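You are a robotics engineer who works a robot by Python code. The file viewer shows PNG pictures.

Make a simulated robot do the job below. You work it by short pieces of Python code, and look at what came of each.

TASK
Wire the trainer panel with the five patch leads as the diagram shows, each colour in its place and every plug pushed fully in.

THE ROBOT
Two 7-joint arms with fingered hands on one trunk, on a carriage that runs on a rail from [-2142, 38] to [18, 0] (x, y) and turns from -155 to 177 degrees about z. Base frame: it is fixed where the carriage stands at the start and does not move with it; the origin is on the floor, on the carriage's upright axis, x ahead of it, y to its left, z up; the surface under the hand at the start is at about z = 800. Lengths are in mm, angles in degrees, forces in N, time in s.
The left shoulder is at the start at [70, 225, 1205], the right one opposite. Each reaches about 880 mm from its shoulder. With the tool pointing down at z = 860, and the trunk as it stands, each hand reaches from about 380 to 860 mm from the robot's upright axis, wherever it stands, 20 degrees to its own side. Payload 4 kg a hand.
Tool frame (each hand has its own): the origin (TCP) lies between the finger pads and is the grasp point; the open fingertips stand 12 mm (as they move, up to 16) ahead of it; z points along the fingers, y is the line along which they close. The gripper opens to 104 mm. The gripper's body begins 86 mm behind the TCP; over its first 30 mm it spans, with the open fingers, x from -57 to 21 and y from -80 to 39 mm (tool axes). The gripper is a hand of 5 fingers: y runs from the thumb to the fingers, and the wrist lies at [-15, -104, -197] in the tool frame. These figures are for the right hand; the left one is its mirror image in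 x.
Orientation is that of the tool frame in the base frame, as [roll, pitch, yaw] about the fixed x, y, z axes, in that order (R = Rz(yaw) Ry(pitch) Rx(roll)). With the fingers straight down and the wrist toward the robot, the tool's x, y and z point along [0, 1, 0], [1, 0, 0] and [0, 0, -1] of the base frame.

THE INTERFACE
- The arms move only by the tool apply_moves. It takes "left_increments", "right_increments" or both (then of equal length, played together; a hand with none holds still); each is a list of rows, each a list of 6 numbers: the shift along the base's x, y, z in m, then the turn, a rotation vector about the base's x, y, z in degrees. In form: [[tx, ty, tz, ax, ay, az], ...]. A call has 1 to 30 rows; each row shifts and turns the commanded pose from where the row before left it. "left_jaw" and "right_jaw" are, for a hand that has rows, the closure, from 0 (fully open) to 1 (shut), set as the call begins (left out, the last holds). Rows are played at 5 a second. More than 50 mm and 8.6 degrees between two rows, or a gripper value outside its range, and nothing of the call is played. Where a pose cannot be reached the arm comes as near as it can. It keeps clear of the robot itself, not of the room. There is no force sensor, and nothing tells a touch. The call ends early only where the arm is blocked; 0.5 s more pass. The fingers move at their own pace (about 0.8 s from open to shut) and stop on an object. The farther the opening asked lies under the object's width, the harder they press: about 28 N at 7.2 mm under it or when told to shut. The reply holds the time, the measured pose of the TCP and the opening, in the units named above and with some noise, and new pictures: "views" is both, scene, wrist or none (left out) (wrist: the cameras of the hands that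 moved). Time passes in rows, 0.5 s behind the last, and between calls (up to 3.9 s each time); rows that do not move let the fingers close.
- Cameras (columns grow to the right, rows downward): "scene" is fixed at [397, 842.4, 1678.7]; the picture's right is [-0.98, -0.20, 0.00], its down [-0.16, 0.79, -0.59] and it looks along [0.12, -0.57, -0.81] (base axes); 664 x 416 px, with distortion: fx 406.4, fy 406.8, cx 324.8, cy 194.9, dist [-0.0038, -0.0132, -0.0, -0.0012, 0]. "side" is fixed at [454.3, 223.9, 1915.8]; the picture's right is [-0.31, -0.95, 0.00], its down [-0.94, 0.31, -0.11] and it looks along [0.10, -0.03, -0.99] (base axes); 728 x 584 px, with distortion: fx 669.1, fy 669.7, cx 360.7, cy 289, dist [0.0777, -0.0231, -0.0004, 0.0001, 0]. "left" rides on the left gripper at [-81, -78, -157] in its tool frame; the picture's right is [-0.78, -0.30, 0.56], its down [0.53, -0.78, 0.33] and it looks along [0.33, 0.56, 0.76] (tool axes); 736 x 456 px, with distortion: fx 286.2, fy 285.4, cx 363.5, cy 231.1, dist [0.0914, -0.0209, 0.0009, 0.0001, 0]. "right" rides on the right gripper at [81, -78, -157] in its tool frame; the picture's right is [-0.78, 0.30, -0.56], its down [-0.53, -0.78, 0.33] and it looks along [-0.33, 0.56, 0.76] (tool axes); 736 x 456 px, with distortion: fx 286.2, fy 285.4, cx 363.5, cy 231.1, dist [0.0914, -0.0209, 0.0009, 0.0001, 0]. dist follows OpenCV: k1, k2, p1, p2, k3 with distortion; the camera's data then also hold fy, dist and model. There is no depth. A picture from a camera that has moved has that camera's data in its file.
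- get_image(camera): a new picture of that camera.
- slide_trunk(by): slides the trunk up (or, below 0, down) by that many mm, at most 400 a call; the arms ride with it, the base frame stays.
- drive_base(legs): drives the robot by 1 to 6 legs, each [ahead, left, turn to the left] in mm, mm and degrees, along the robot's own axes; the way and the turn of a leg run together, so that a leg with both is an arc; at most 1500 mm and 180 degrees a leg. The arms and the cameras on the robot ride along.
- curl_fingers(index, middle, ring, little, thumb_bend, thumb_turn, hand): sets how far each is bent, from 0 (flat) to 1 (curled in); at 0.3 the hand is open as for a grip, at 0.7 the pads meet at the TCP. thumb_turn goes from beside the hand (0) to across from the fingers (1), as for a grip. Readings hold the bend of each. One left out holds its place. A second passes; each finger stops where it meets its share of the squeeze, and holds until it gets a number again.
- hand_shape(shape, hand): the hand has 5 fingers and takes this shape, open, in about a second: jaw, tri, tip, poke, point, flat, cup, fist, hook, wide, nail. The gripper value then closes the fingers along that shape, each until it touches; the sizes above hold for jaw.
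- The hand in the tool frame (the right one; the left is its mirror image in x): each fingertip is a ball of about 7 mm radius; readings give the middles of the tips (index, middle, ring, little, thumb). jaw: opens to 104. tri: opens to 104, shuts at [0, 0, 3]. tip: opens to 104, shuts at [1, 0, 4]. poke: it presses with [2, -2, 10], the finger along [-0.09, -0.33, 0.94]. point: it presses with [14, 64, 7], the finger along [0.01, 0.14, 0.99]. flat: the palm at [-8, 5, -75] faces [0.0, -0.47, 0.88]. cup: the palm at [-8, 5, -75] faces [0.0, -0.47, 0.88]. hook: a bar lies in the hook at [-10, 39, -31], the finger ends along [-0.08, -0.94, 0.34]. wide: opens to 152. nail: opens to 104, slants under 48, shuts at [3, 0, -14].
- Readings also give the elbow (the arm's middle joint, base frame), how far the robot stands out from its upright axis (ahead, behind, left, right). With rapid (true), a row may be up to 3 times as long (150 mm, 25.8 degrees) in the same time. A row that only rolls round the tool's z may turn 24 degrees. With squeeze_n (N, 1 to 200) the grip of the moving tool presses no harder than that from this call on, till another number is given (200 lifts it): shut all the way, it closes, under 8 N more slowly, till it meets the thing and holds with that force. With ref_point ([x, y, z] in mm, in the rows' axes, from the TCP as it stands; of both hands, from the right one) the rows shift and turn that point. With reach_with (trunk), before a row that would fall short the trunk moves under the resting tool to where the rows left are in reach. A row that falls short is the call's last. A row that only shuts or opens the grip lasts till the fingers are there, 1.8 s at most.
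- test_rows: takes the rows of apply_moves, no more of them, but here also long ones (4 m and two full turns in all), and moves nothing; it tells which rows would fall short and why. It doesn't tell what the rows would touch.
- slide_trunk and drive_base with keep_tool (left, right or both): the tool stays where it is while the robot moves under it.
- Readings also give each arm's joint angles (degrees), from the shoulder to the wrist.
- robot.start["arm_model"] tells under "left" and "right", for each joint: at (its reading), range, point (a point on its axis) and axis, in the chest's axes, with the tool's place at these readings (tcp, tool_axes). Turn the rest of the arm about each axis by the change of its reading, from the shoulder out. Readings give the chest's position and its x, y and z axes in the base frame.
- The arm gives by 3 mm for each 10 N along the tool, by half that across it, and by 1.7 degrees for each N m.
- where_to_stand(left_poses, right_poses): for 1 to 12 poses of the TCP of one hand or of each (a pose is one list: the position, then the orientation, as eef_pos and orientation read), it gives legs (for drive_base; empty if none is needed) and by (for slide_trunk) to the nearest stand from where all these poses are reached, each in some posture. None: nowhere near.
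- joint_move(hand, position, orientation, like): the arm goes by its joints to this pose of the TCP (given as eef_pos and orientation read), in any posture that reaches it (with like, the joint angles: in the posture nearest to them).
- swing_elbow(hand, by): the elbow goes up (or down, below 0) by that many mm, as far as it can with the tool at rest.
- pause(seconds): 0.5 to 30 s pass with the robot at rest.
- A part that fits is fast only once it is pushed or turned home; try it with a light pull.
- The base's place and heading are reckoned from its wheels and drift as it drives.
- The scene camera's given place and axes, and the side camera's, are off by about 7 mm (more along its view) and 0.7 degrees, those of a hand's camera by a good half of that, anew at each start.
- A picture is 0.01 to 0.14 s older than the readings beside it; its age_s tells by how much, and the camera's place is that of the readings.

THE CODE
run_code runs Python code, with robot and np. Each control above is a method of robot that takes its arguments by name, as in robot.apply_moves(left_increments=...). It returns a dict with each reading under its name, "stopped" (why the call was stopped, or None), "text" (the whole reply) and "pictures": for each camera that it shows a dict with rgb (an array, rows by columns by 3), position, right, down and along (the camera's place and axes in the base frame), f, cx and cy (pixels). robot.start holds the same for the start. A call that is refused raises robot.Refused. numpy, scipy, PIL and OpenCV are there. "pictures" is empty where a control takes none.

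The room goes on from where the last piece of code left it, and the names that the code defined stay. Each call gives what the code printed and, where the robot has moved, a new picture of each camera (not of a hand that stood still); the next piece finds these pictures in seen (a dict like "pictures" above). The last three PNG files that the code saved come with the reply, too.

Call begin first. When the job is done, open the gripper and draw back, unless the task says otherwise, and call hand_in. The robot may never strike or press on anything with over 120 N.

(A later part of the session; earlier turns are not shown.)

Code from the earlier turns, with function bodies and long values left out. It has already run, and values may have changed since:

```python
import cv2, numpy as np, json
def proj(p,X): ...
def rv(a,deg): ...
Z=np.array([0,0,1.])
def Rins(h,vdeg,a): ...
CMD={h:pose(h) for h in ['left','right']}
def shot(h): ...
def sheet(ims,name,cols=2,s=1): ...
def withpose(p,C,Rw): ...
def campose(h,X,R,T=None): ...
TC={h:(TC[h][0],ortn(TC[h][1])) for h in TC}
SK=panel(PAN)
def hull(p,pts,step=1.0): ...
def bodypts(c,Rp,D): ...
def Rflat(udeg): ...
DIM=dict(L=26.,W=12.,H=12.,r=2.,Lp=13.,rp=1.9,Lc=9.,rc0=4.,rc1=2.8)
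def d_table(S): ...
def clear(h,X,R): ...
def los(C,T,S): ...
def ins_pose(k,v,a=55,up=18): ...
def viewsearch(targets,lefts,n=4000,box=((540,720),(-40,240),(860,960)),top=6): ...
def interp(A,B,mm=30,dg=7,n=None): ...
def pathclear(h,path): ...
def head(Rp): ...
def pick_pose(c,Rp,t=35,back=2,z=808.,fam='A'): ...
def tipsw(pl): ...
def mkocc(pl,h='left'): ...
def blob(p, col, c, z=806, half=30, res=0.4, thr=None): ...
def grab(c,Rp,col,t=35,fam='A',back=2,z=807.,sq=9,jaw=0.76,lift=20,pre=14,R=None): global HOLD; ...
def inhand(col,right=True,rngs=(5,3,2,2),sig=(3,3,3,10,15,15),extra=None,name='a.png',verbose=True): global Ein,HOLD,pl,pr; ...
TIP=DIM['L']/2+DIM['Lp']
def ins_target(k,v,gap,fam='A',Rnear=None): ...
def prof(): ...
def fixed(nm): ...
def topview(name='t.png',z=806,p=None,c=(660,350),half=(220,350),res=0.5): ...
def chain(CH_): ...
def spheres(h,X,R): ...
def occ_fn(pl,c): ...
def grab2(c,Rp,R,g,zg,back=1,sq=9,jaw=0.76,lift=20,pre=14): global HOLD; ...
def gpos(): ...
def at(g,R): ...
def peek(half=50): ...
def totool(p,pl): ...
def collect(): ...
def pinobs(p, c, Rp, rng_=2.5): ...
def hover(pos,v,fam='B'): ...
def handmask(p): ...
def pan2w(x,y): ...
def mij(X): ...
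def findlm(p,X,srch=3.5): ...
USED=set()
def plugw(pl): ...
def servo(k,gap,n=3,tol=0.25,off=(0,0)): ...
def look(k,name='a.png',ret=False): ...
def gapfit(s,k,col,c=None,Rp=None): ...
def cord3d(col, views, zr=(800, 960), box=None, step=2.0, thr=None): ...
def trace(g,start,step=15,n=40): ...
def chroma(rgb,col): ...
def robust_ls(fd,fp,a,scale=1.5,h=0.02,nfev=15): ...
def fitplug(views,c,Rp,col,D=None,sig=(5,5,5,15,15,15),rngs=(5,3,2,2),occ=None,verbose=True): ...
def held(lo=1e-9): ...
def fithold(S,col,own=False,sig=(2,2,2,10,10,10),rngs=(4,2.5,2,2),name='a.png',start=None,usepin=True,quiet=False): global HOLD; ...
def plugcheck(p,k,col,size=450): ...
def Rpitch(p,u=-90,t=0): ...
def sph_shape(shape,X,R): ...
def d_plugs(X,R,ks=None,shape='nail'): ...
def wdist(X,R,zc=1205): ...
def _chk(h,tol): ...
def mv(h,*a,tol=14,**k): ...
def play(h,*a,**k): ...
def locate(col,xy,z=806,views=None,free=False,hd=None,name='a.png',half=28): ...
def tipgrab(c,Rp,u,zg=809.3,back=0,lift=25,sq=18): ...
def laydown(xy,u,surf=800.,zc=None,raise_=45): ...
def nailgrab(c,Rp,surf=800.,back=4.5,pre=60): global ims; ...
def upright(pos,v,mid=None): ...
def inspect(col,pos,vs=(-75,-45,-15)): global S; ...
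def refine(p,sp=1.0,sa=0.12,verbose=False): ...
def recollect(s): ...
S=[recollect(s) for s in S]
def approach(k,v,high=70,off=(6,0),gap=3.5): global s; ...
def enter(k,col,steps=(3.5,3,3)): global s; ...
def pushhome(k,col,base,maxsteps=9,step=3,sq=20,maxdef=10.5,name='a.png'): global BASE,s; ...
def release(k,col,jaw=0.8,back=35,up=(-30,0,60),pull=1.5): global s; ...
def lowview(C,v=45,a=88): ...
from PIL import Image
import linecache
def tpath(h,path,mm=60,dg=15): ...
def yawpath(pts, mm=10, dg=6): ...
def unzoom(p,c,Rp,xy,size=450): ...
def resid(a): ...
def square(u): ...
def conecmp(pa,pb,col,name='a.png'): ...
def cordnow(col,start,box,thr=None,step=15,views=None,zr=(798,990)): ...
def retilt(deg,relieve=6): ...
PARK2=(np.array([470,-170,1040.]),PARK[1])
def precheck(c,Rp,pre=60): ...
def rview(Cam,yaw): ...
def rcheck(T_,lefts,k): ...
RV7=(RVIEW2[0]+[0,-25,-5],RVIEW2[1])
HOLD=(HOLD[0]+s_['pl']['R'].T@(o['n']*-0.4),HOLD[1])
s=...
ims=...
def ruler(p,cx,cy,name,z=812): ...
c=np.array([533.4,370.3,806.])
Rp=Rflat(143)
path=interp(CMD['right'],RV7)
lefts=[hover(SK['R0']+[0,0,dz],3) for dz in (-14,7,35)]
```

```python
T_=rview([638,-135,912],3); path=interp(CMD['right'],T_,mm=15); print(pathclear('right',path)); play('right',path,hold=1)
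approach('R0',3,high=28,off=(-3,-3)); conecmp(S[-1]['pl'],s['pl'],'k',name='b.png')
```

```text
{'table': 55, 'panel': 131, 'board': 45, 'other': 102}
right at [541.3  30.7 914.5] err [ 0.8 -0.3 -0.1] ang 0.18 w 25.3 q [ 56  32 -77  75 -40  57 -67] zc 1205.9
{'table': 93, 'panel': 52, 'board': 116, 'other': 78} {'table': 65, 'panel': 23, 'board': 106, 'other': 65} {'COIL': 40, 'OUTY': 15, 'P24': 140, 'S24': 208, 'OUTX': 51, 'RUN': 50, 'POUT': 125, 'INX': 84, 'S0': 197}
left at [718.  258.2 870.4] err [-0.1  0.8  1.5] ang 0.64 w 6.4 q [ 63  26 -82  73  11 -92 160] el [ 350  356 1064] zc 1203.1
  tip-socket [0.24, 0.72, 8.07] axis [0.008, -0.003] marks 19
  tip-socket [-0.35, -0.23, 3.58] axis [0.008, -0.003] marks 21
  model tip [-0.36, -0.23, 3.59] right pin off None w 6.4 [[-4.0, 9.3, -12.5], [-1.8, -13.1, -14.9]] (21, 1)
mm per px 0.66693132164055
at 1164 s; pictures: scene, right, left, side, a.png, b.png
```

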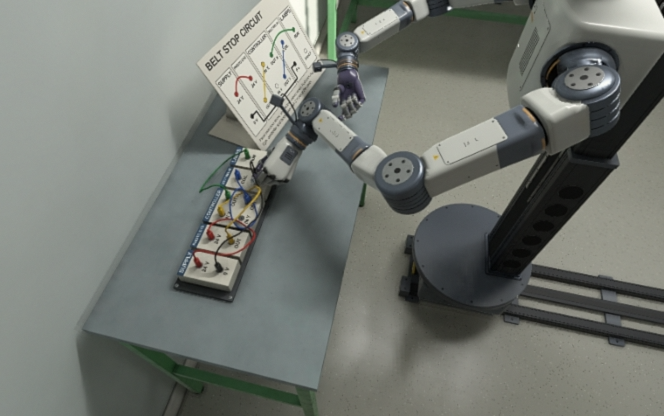

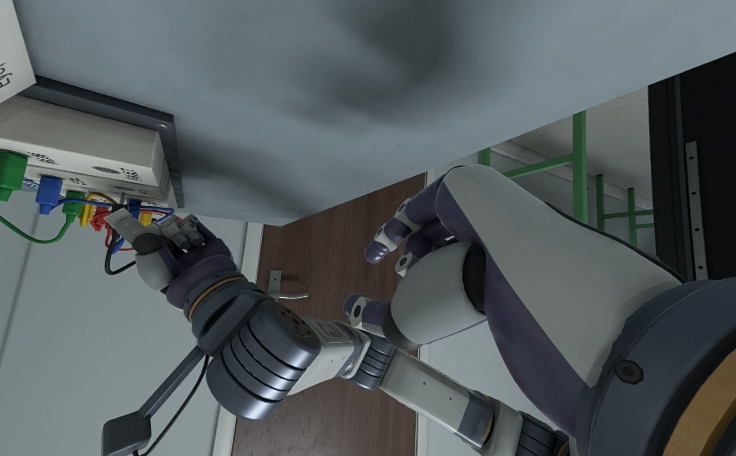

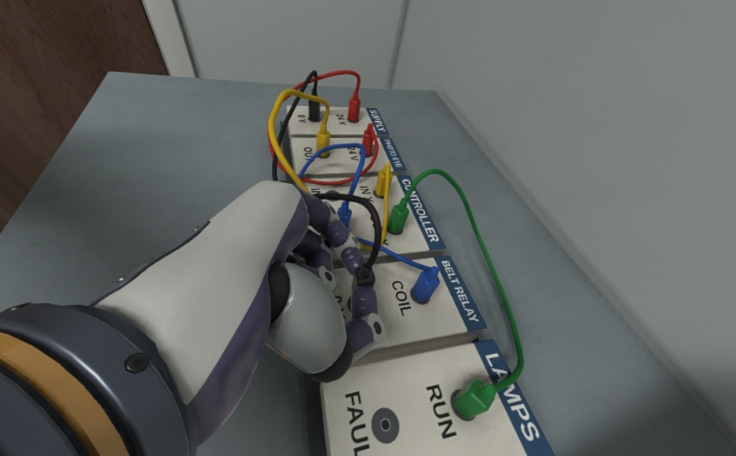

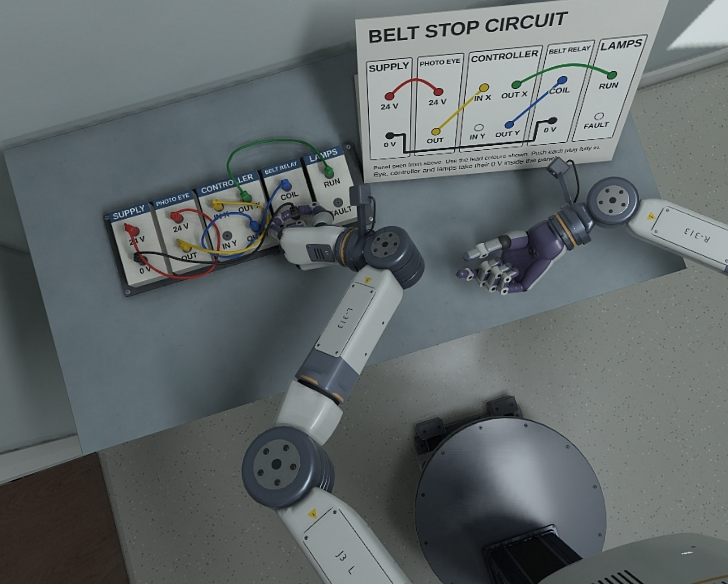

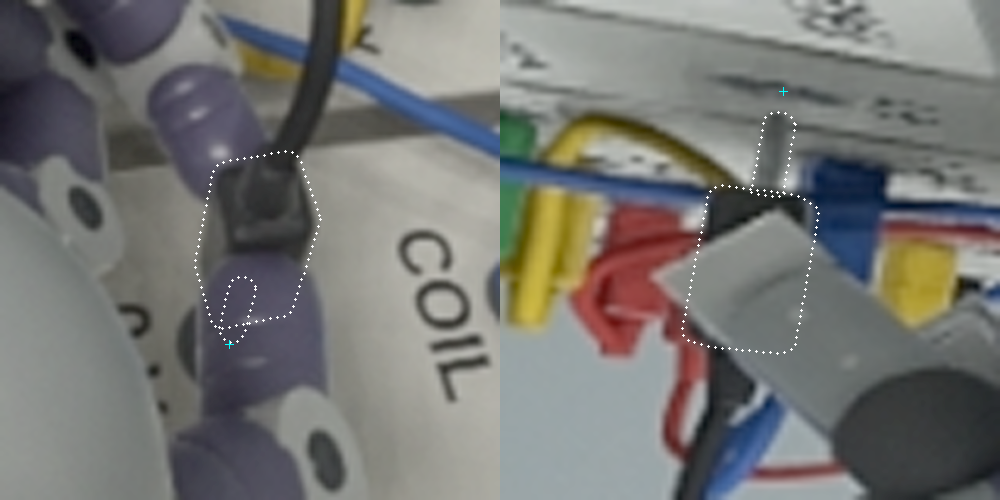

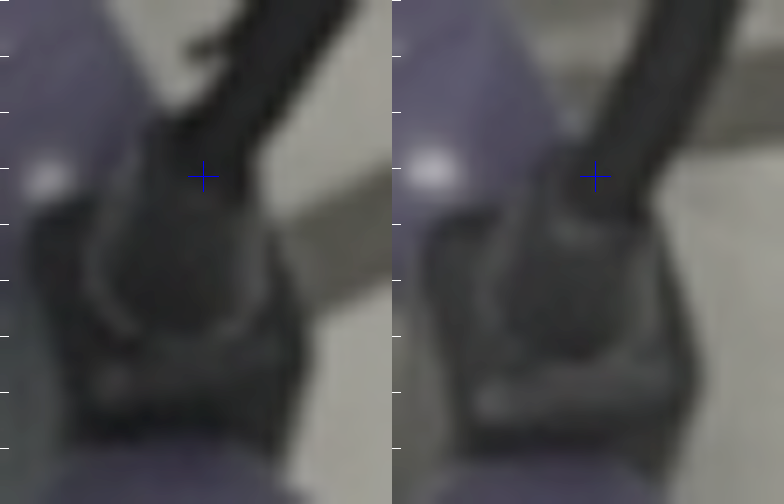

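```python
c0,R0=HOLD; o_=[]
for p in (S[-1]['pl'],s['pl']):
    l=totool(p,p); uv=proj(l,c0)[0]; x0,y0=int(uv[0])-22,int(uv[1])-30
    im=cv2.resize(p['rgb'][y0:y0+56,x0:x0+44],None,fx=14,fy=14,interpolation=cv2.INTER_CUBIC).astype(float)
    im=np.clip(255*np.clip((im-10)/130,0,1)**.6,0,255).astype(np.uint8).copy()
    for q in (hull(l,bodypts(c0,R0,DIM),1.5)[0]-[x0,y0]+.5)*14: cv2.circle(im,(int(q[0]),int(q[1])),2,(255,255,0),-1)
    o_.append(im)
sheet(o_,'a.png',2)
```

```text
at 1164 s; pictures: a.png
```

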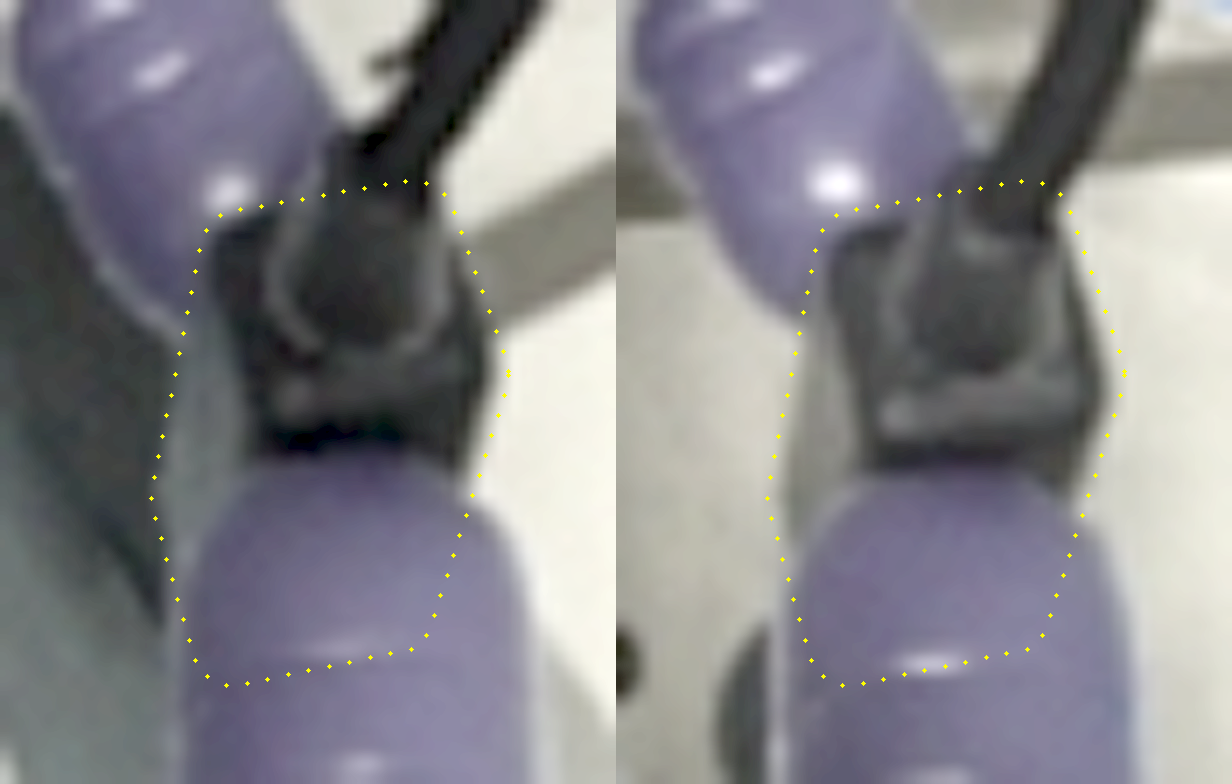

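```python
mv('left',d=[0.2,0.1,0],hold=2,quiet=True); s=look('R0'); base=s['pl']['X'][2]-CMD['left'][0][2]; print('base',base)
g=enter('R0','k',steps=(3.5,3))
```

```text
model tip [-0.56, 0.44, 3.53] right pin off None w 6.4 [[-4.0, 9.3, -12.5], [-1.8, -13.1, -14.9]] (20, 1)
base 1.1359900495571083
  model tip [-0.31, -0.3, -0.87] right pin off (np.float64(0.45), [0.98, -0.18, 0.01]) w 6.4 [[-4.0, 9.3, -12.5], [-1.8, -13.1, -14.9]] (21, 1)
    gap 13.0 foot xy [ 0.2 -0.1] axis [0.03, 0.01] slip [ 0.4 -0.  -0.1] X-cmd [-0.8  0.7  0.2] n 20
  model tip [-0.31, 0.57, -1.82] right pin off (np.float64(0.65), [0.98, -0.18, 0.01]) w 6.0 [[-4.0, 9.3, -12.5], [-2.9, -12.9, -15.3]] (19, 1)
    gap 13.0 foot xy [0.1 0.7] axis [0.02, 0.0] slip [ 0.5 -0.   0.8] X-cmd [-1.   1.4  2.3] n 16
at 1168 s; pictures: scene, left, side, a.png
```

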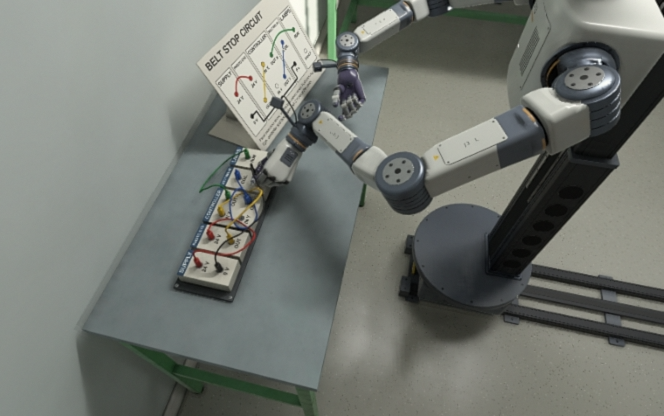

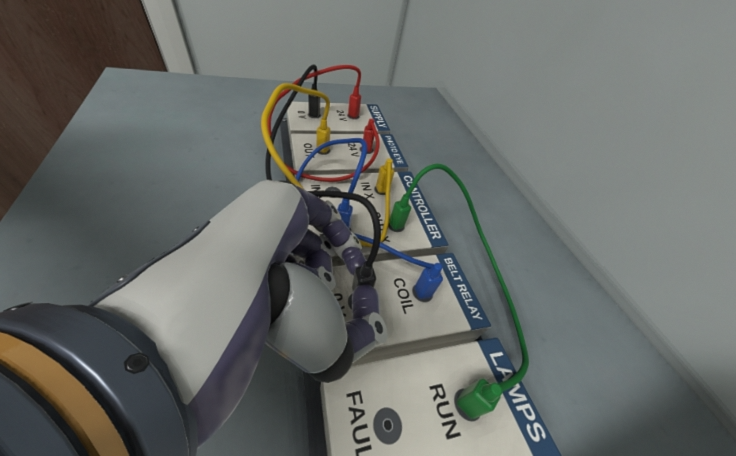

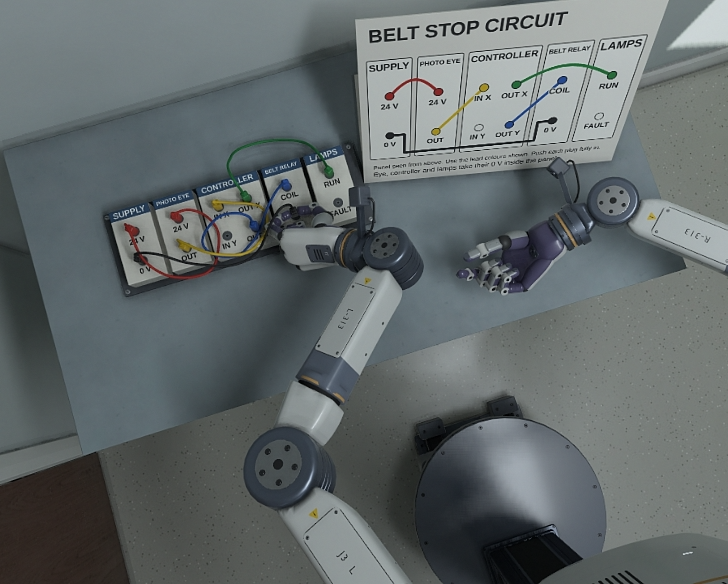

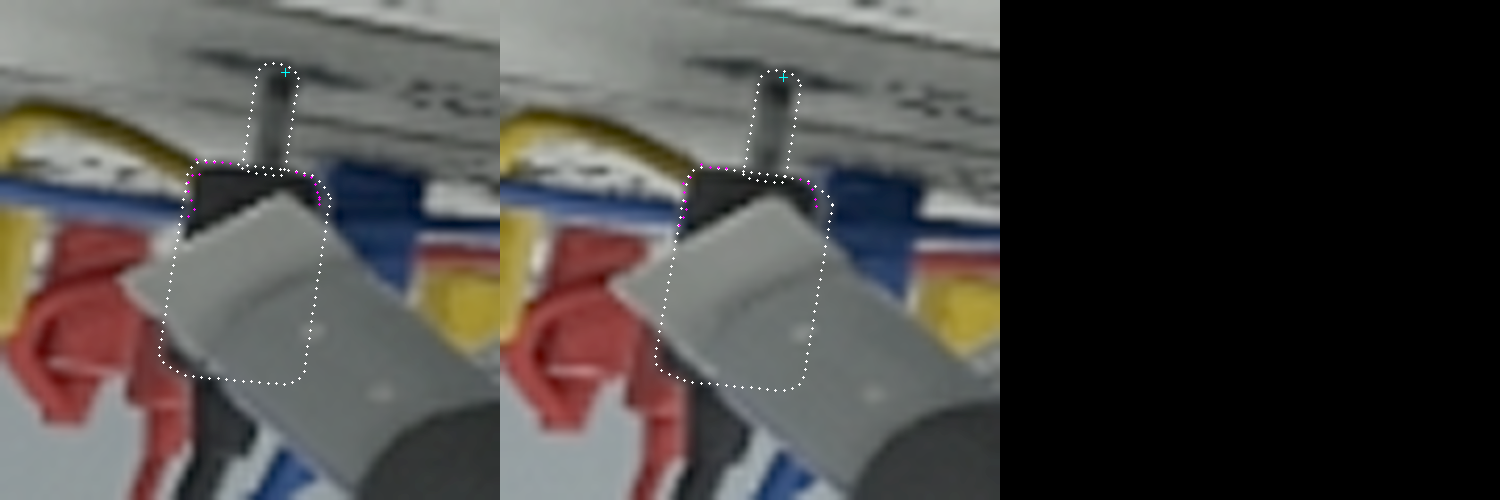

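```python
def tryat(k,col,off,depth=(0.0,-3.0)):
    global s
    IM=[]
    for i in range(2):
        pl=refine(shot('left')); c_,R_=plugw(pl); e=c_+R_[:,0]*TIP-SK[k]-[off[0],off[1],2.5]
        mv('left',d=-e*([1,1,1] if i==0 else [.6,.6,.6]),mm=2,hold=3,quiet=True)
    s=look(k,ret=True)[0]
    for dz in (3,3):
        c_,R_=plugw(s['pl']); e=(c_+R_[:,0]*TIP-SK[k])[:2]-off; cor=-np.clip(e,-.5,.5)*0.6
        mv('left',d=[cor[0],cor[1],-dz],mm=1.5,hold=3,quiet=True); s=look(k,ret=True)[0]; g,im=gapfit(s,k,col); IM.append(im)
    sheet(IM,'a.png',2); return g
mv('left',d=[0,0,4],mm=2,hold=2,quiet=True)
g=tryat('R0','k',np.array([-0.2,-1.1]))
```

```text
model tip [0.47, -1.36, 2.63] right pin off None w 5.2 [[-3.3, 9.3, -12.9], [-1.8, -13.5, -15.1]] (20, 1)
  model tip [-0.91, -0.75, 0.22] right pin off (np.float64(0.25), [0.98, -0.18, 0.01]) w 5.2 [[-3.3, 9.3, -12.9], [-1.8, -13.5, -15.1]] (22, 1)
    gap 13.5 foot xy [-0.4 -0.6] axis [0.03, 0.01] slip [ 0.4 -0.  -0.7] X-cmd [-0.8  1.7  1.6] n 21
  model tip [-0.79, -1.67, -2.61] right pin off (np.float64(0.5), [0.98, -0.18, 0.01]) w 5.2 [[-3.3, 9.3, -12.9], [-1.8, -13.5, -15.1]] (21, 1)
    gap 11.1 foot xy [-0.7 -1.5] axis [0.02, 0.01] slip [ 0.   0.  -0.3] X-cmd [-1.   1.   1.8] n 17
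at 1174 s; pictures: scene, side, a.png
```

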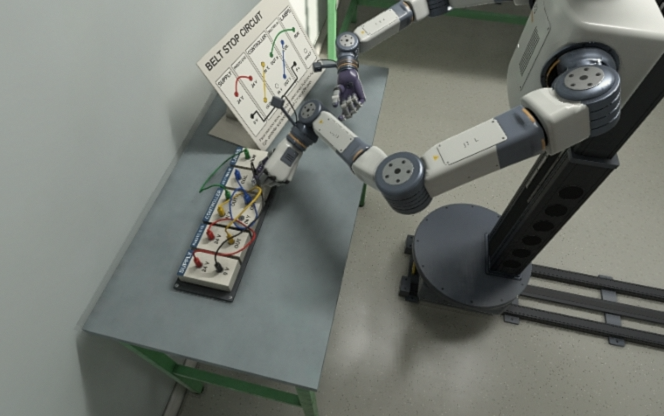

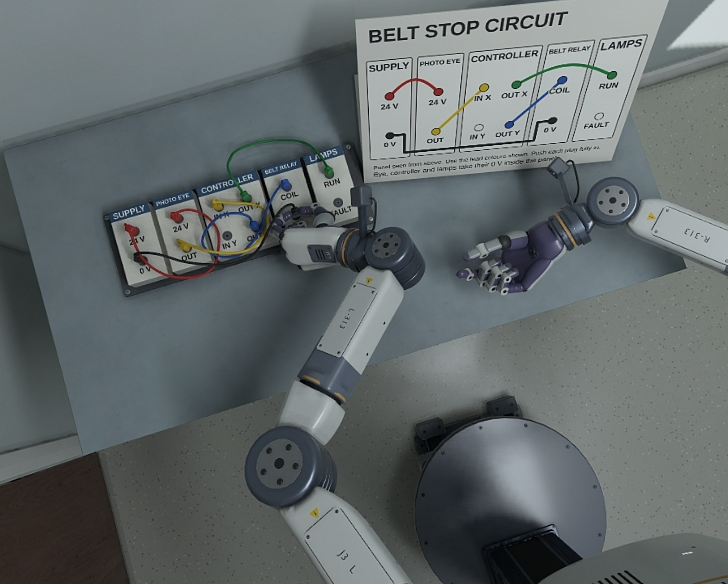

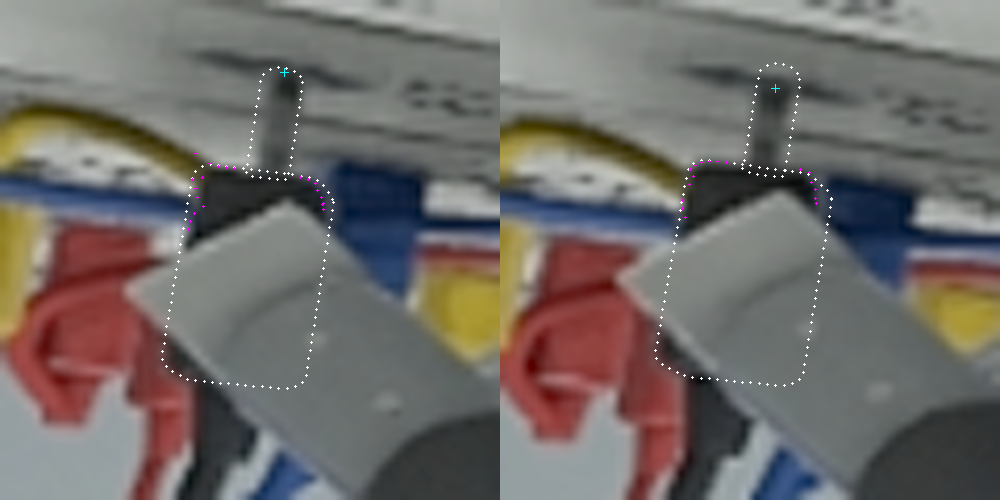

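```python
mv('left',d=[0.2,0.2,-2.5],mm=1.5,hold=3,quiet=True); s=look('R0',ret=True)[0]; g,im=gapfit(s,'R0','k')
if g<10.6:
    g=pushhome('R0','k',base=1.3)
    c_,R_=plugw(s['pl']); print('hand-based gap',(c_+R_[:,0]*13-SK['R0']).round(2))
else: Image.fromarray(im).save('a.png')
```

```text
model tip [-0.12, -1.61, -4.34] right pin off (np.float64(-0.9), [0.98, -0.19, 0.01]) w 5.3 [[-3.7, 8.7, -13.0], [-1.8, -13.5, -15.1]] (21, 1)
    gap 9.9 foot xy [-0.8 -1.8] axis [-0.0, -0.02] slip [-0.4  0.   0.2] X-cmd [-0.5  0.9  2.6] n 16
    gap 6.8 foot xy [-0.2 -1.5] axis [0.05, 0.01] slip [0.2 0.  0.3] X-cmd [-1.2  0.8  2.4] n 19
    gap 6.7 foot xy [-0.3 -1.4] axis [0.04, 0.01] slip [0.1 0.  0.7] X-cmd [-1.1  0.9  5. ] n 20
    gap 6.5 foot xy [-0.6 -1.3] axis [0.03, 0.01] slip [0.2 0.  1.3] X-cmd [-1.3  1.   7.1] n 18
    gap 5.1 foot xy [-0.7 -1.3] axis [0.02, -0.01] slip [-0.   0.   2.2] X-cmd [-1.   1.3  7.8] n 17
    gap 4.6 foot xy [-0.7 -1. ] axis [0.02, -0.01] slip [0.1 0.  2.7] X-cmd [-1.2  1.5  9.8] n 15
    gap -0.5 foot xy [-0.5 -0.9] axis [0.02, -0.01] slip [ 0.3 -0.   1.6] X-cmd [-1.1  1.7  8.8] n 18
    gap -0.3 foot xy [-0.4 -0.8] axis [0.02, -0.0] slip [0.  0.  2.1] X-cmd [-0.7  1.7 10.6] n 19
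tips [[-5.5, 8.4, -14.1], [9.0, -3.4, -58.5], [24.7, -4.4, -64.8], [37.0, -5.6, -70.2], [-3.6, -13.3, -15.3]] 21.8
hand-based gap [-0.4 -0.8 -2.4]
at 1183 s; pictures: scene, left, side, a.png
```

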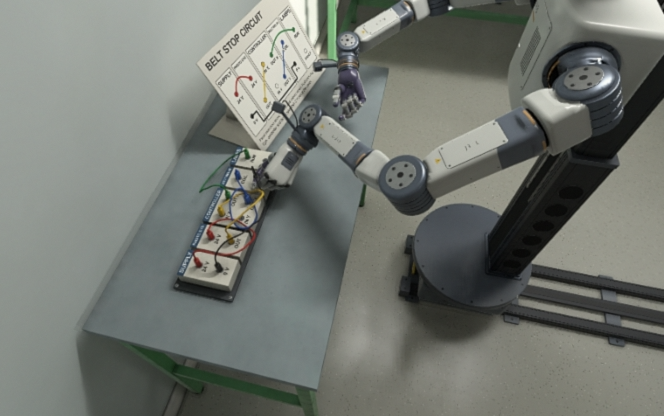

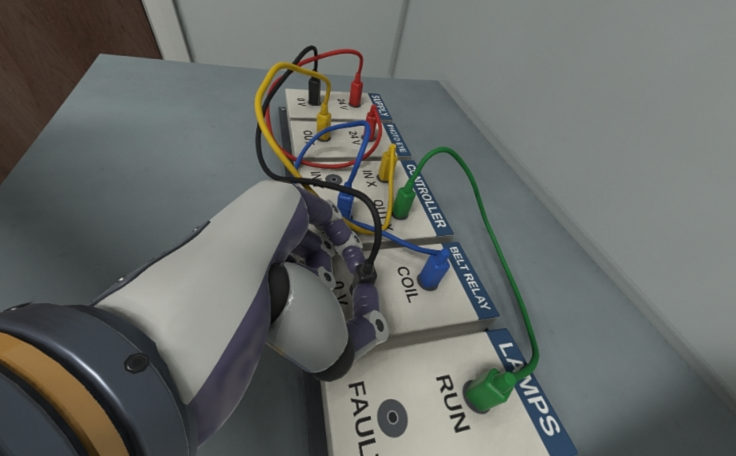

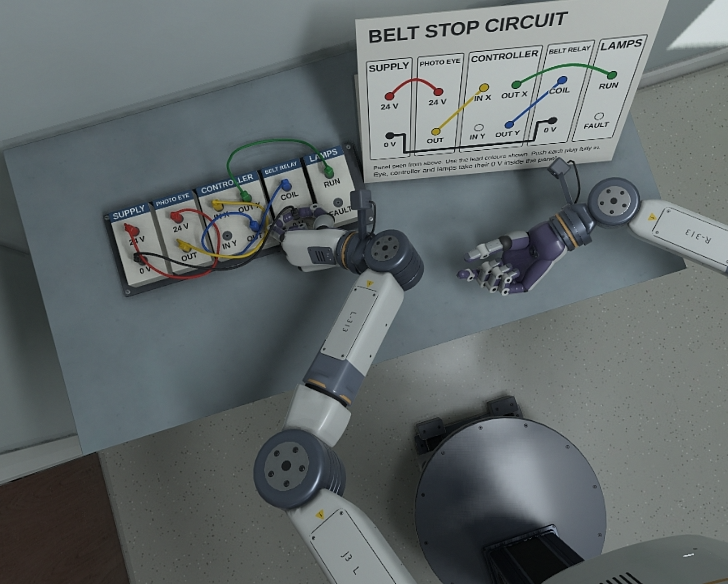

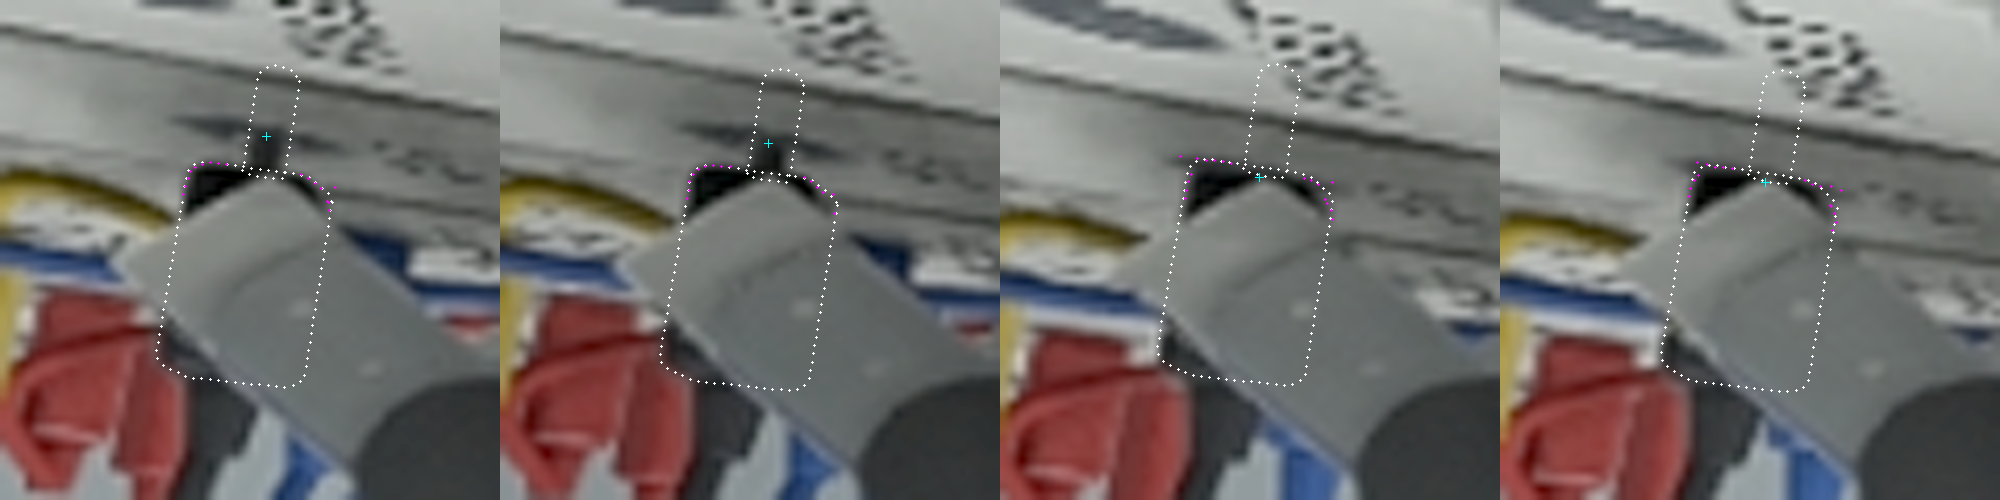

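```python
im=release('R0','k',jaw=0.8,back=35,up=(-55,0,35))
path=interp(CMD['right'],PARK2,mm=35); print(pathclear('right',path)); play('right',path,hold=0,quiet=True)
print(USED)
for C in ([590,440,880],[590,330,880],[590,230,880]):
    for v,a in ((45,88),(30,85)):
        T_=lowview(C,v,a); print(C,v,T_[0].round(),clear('left',*T_),wdist(*T_))
k=[k for k in linecache.cache if k.startswith('code') and 'lowview(' in ''.join(linecache.cache[k][2])]
print(k); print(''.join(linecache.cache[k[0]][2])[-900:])
```

```text
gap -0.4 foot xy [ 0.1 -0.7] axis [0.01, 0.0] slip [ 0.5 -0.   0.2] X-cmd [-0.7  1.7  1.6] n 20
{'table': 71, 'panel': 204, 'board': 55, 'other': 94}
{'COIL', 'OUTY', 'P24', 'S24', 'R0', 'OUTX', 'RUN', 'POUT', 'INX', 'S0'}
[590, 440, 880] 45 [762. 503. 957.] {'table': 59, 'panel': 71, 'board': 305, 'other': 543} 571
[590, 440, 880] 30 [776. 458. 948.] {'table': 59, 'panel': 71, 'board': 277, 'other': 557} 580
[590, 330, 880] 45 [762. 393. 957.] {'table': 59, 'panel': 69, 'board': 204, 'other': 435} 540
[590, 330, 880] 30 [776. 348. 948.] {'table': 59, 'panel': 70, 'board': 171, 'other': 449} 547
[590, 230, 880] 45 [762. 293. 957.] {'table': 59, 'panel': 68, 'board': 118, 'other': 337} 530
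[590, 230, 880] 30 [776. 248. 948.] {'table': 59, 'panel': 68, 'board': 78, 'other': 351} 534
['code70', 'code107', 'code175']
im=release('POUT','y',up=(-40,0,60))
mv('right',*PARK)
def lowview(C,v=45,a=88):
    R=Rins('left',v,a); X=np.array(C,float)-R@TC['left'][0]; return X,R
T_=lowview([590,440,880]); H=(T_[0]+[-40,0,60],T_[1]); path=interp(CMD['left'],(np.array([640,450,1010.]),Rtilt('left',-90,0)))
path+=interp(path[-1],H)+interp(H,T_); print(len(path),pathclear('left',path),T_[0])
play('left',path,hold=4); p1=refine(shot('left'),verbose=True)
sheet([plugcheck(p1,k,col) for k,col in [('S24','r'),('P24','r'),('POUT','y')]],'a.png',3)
at 1194 s; pictures: scene, right, left, side
```

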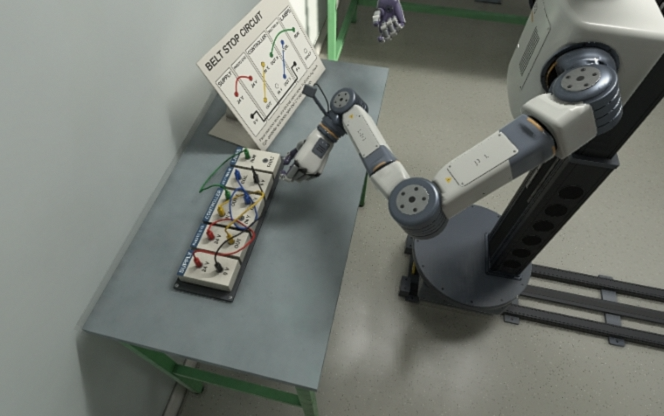

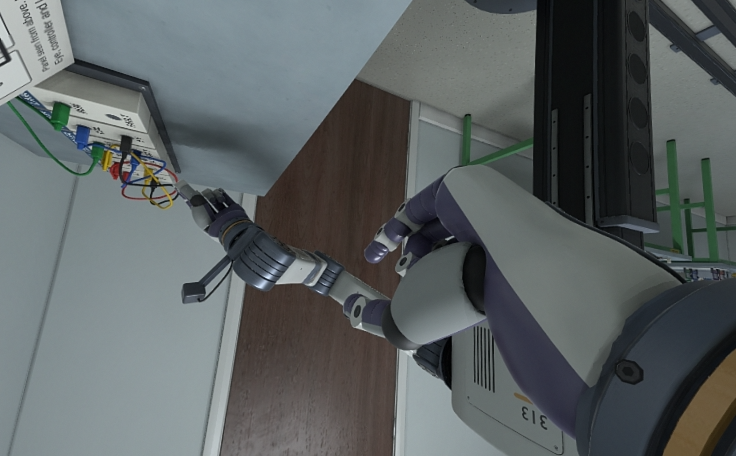

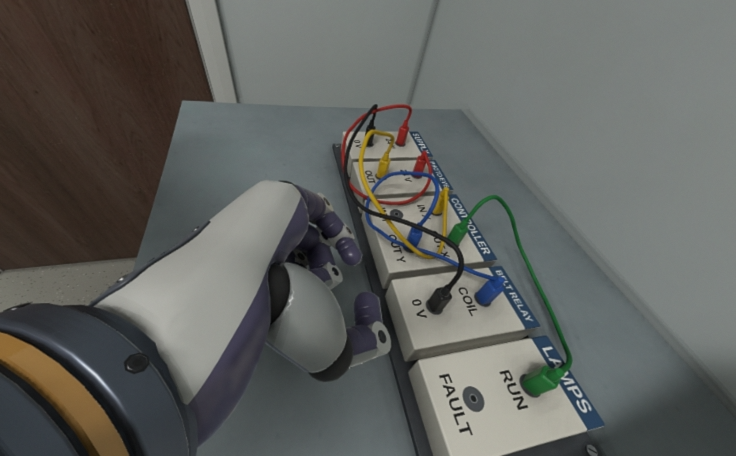

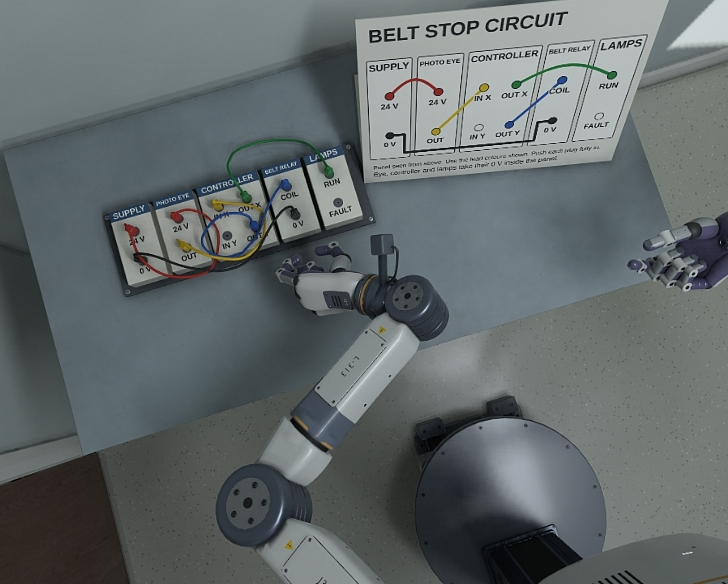

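```python
def d_cords(S_):
    lo,hi=np.array([645,170,800.]),np.array([840,545,945.]); q=np.maximum(lo-S_[:,:3],S_[:,:3]-hi)
    return (np.linalg.norm(np.maximum(q,0),axis=1)+np.minimum(q.max(1),0)-S_[:,3]).min()
pL=shot('left'); res_=[]
for v in (45,55,65,75):
  for a in (88,100,110):
    for roll in (0,15,30):
      R=Rins('left',v,a)@rv(Z,roll) if roll else Rins('left',v,a)
      for R_ in ([R] if not roll else [R,Rins('left',v,a)@rv(Z,-roll)]):
        C=np.array([585,340,880.]); X=C-R_@TC['left'][0]; S_=spheres('left',X,R_)
        q=withpose(pL,*campose('left',X,R_)); uv=proj(q,[SK[k]+[0,0,10] for k in ('INX','OUTX','OUTY','INY')])
        m=min(uv[:,0].min(),736-uv[:,0].max(),uv[:,1].min(),456-uv[:,1].max())
        if d_cords(S_)>8 and d_table(S_)>25 and m>25: res_.append((round(m),round(d_cords(S_)),round(d_table(S_)),v,a,roll,X.round().tolist(),uv.mean(0).round().tolist(),R_))
res_.sort(key=lambda t:-t[0])
for r_ in res_[:12]: print(r_[:8])
```

```text
at 1194 s; pictures: none, as the robot has not moved
```

```python
res_=[]
for cx in (560,535,510):
 for v in (35,45,55,65):
  for a in (80,88,96,104):
    for roll in (-30,-15,0,15,30):
        R_=Rins('left',v,a)@rv(Z,roll) if roll else Rins('left',v,a)
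        C=np.array([cx,340,882.]); X=C-R_@TC['left'][0]; S_=spheres('left',X,R_)
        q=withpose(pL,*campose('left',X,R_)); uv=proj(q,[SK[k]+[0,0,10] for k in ('INX','OUTX','OUTY','INY')])
        m=min(uv[:,0].min(),736-uv[:,0].max(),uv[:,1].min(),456-uv[:,1].max())
        if d_cords(S_)>5 and d_table(S_)>25 and m>25: res_.append((cx,round(m),round(d_cords(S_)),round(d_table(S_)),v,a,roll,X.round().tolist(),uv.mean(0).round().tolist(),R_))
res_.sort(key=lambda t:(-t[0],-t[1]))
for cx in (560,535,510):
    for r_ in [r_ for r_ in res_ if r_[0]==cx][:6]: print(r_[:9])
```

```text
(560, 84, 6, 61, 35, 88, -15, [727.0, 392.0, 976.0], [559.0, 140.0])
(560, 61, 7, 61, 35, 88, -30, [711.0, 415.0, 986.0], [636.0, 129.0])
(560, 49, 18, 61, 35, 96, -15, [715.0, 384.0, 998.0], [616.0, 111.0])
(560, 38, 12, 60, 35, 104, 0, [718.0, 356.0, 1002.0], [584.0, 88.0])
(535, 95, 7, 61, 35, 88, -15, [702.0, 392.0, 976.0], [549.0, 142.0])
(535, 92, 5, 61, 35, 96, 0, [705.0, 365.0, 981.0], [530.0, 132.0])
(535, 73, 11, 61, 35, 88, -30, [686.0, 415.0, 986.0], [623.0, 130.0])
(535, 63, 25, 61, 35, 96, -15, [690.0, 384.0, 998.0], [604.0, 115.0])
(535, 52, 16, 60, 35, 104, 0, [693.0, 356.0, 1002.0], [573.0, 94.0])
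(535, 40, 5, 61, 45, 96, 0, [698.0, 394.0, 981.0], [492.0, 83.0])
(510, 103, 11, 61, 35, 88, -15, [677.0, 392.0, 976.0], [542.0, 144.0])
(510, 101, 10, 61, 35, 96, 0, [680.0, 365.0, 981.0], [523.0, 135.0])
(510, 82, 19, 61, 35, 88, -30, [661.0, 415.0, 986.0], [614.0, 131.0])
(510, 73, 33, 61, 35, 96, -15, [665.0, 384.0, 998.0], [595.0, 117.0])
(510, 63, 24, 60, 35, 104, 0, [668.0, 356.0, 1002.0], [565.0, 98.0])
(510, 50, 9, 61, 45, 96, 0, [673.0, 394.0, 981.0], [486.0, 87.0])
at 1194 s; pictures: none, as the robot has not moved
```

```python
RL=Rins('left',35,92)@rv(Z,-15)
def lv(y,cx=560,z=882): return np.array([cx,y,z],float)-RL@TC['left'][0],RL
A=CMD['left']; B=(np.array([600,330,1000.]),A[1]); H=(lv(440)[0]+[-50,0,50],RL)
for seg in (interp(A,B,mm=20),interp(B,H,mm=25,dg=6),interp(H,lv(440),mm=15)):
    print(len(seg),pathclear('left',seg),round(min(d_cords(spheres('left',*q)) for q in seg)))
    play('left',seg,hold=1,quiet=True)
mv('left',hold=3)
COL={'S24':'r','P24':'r','POUT':'y','INX':'y','OUTX':'g','RUN':'g','OUTY':'b','COIL':'b','S0':'k','R0':'k'}
V1=refine(shot('left'),verbose=True)
sheet([plugcheck(V1,k,COL[k],size=380) for k in ('S24','S0','P24','POUT','INX')],'a.png',5)
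```

```text
7 {'table': 114, 'panel': 91, 'board': 182, 'other': 243} 12
26 {'table': 110, 'panel': 159, 'board': 268, 'other': 317} 54
5 {'table': 61, 'panel': 100, 'board': 323, 'other': 559} 12
left at [719.8 491.  989.1] err [-1.5  2.9  1.6] ang 0.42 w 21.0 q [  79   60 -119   76  -67  -51   87] el [ 249  512 1168] zc 1211.6
refine left 0 socks 0 all; X [719.8 491.  989. ] X-cmd [-1.4  2.9  1.5] d [0.0, 0.0, 0.0, 0.0, 0.0, 0.0] rms px 0.00
S24 r gap 1.85 good edges 136 of 136 dist 222
S0 k gap 0.68 good edges 173 of 181 dist 177
P24 r gap 3.01 good edges 12 of 34 dist 210
POUT y gap 2.03 good edges 153 of 158 dist 161
INX y gap 0.66 good edges 50 of 52 dist 221
at 1204 s; pictures: scene, left, side, a.png
```

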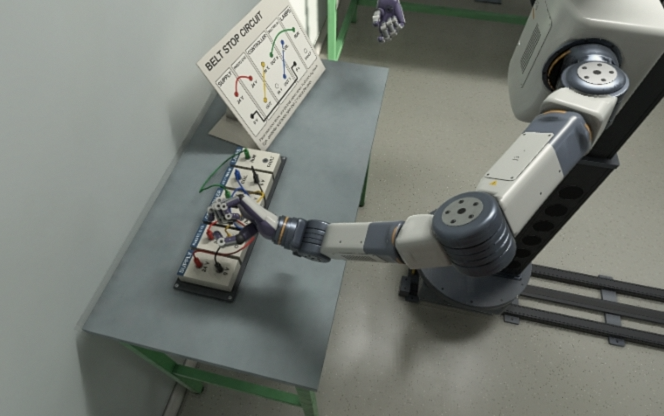

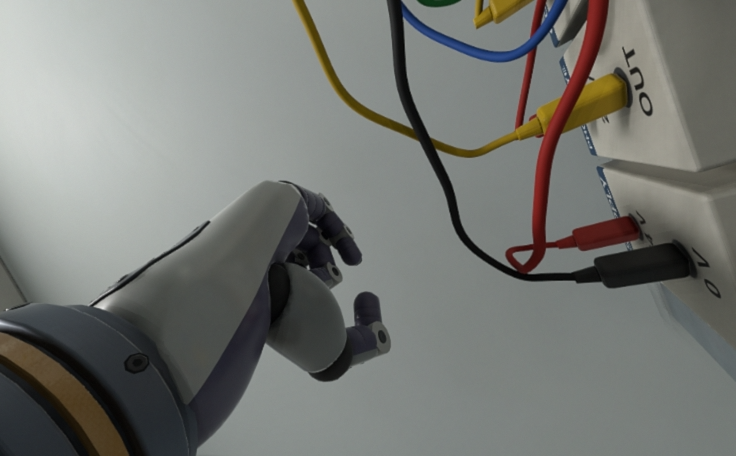

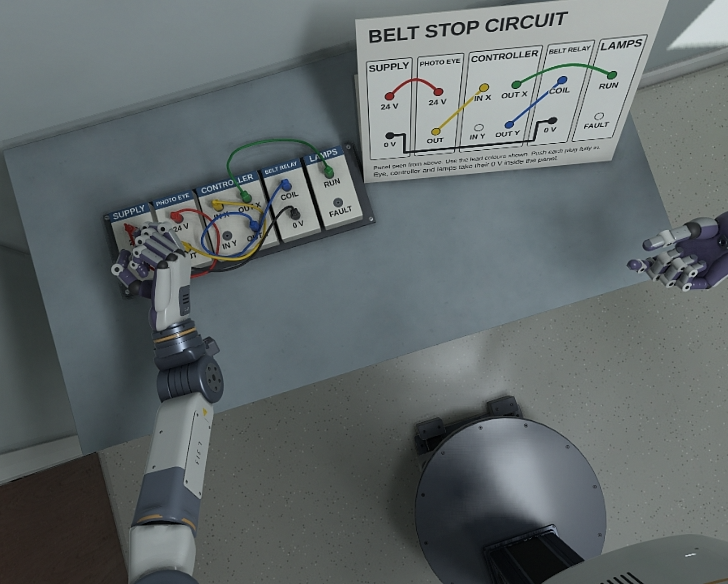

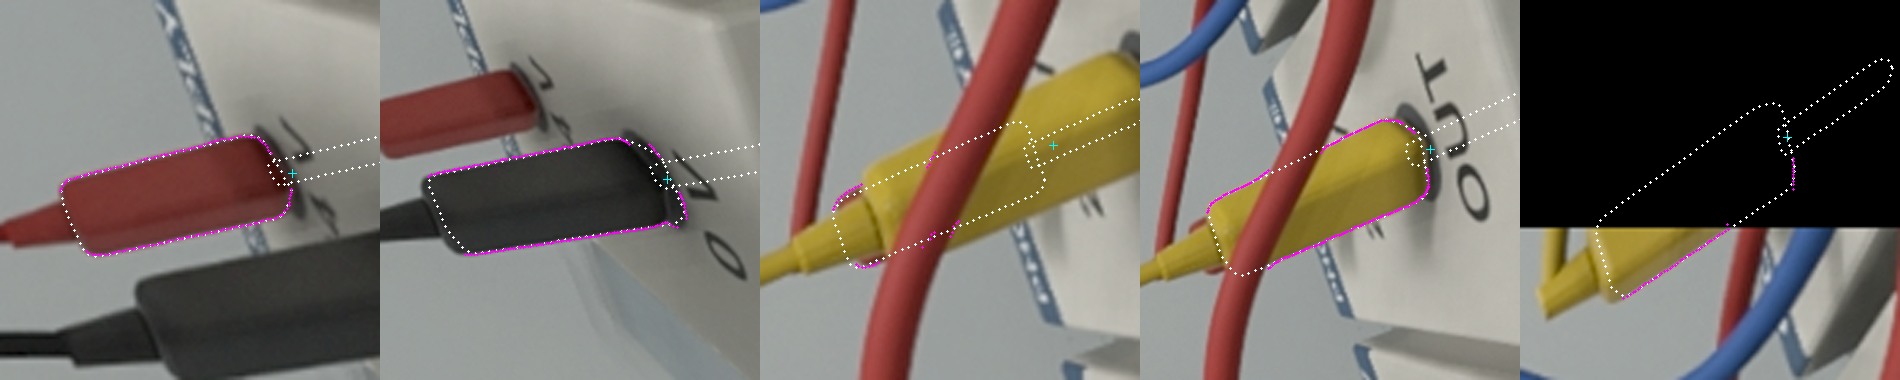

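```python
RL=Rins('left',35,98)@rv(Z,-15)
def foot(p,k,res=0.06,half=(13,11),z0=7):
    # upright picture in the vertical plane through the socket, facing the camera
    d=SK[k]-p['position']; d[2]=0; d/=np.linalg.norm(d); r_=np.cross(d,Z)
    a=np.arange(-half[0],half[0],res); b=np.arange(z0+half[1],z0-half[1],-res)
    X=SK[k]+a[None,:,None]*r_+b[:,None,None]*Z; uv=proj(p,X.reshape(-1,3)).astype(np.float32).reshape(len(b),len(a),2)
    im=cv2.remap(p['rgb'],uv[...,0],uv[...,1],cv2.INTER_CUBIC); im=np.clip(255*(im/255.)**.6,0,255).astype(np.uint8).copy()
    for z in range(-2,8):
        i=int((z0+half[1]-z)/res); cv2.line(im,(0,i),(18 if z else 40,i),(255,255,0),1)
    cv2.putText(im,k,(6,22),0,0.7,(255,255,255),2); return im
seg=interp(CMD['left'],lv(400,520,875),mm=15)+interp(lv(400,520,875),lv(365,520,851),mm=12)
print(len(seg),pathclear('left',seg),round(min(d_cords(spheres('left',*q)) for q in seg))); play('left',seg,hold=4)
V1=refine(shot('left'),verbose=True); print(V1['position'])
sheet([foot(V1,k) for k in ('S24','S0','P24','POUT','INX')],'a.png',3)
```

```text
9 {'table': 29, 'panel': 107, 'board': 262, 'other': 487} 6
left at [668.4 407.1 971.2] err [-3.1  0.8 -1.4] ang 0.76 w 21.0 q [  74   60 -118   90  -64  -65   70] zc 1205.6
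refine left 0 socks 0 all; X [669.2 406.5 972.5] X-cmd [-2.3  0.2 -0.1] d [0.0, 0.0, 0.0, 0.0, 0.0, 0.0] rms px 0.00
[517.  365.4 851.7]
at 1207 s; pictures: scene, left, side, a.png
```

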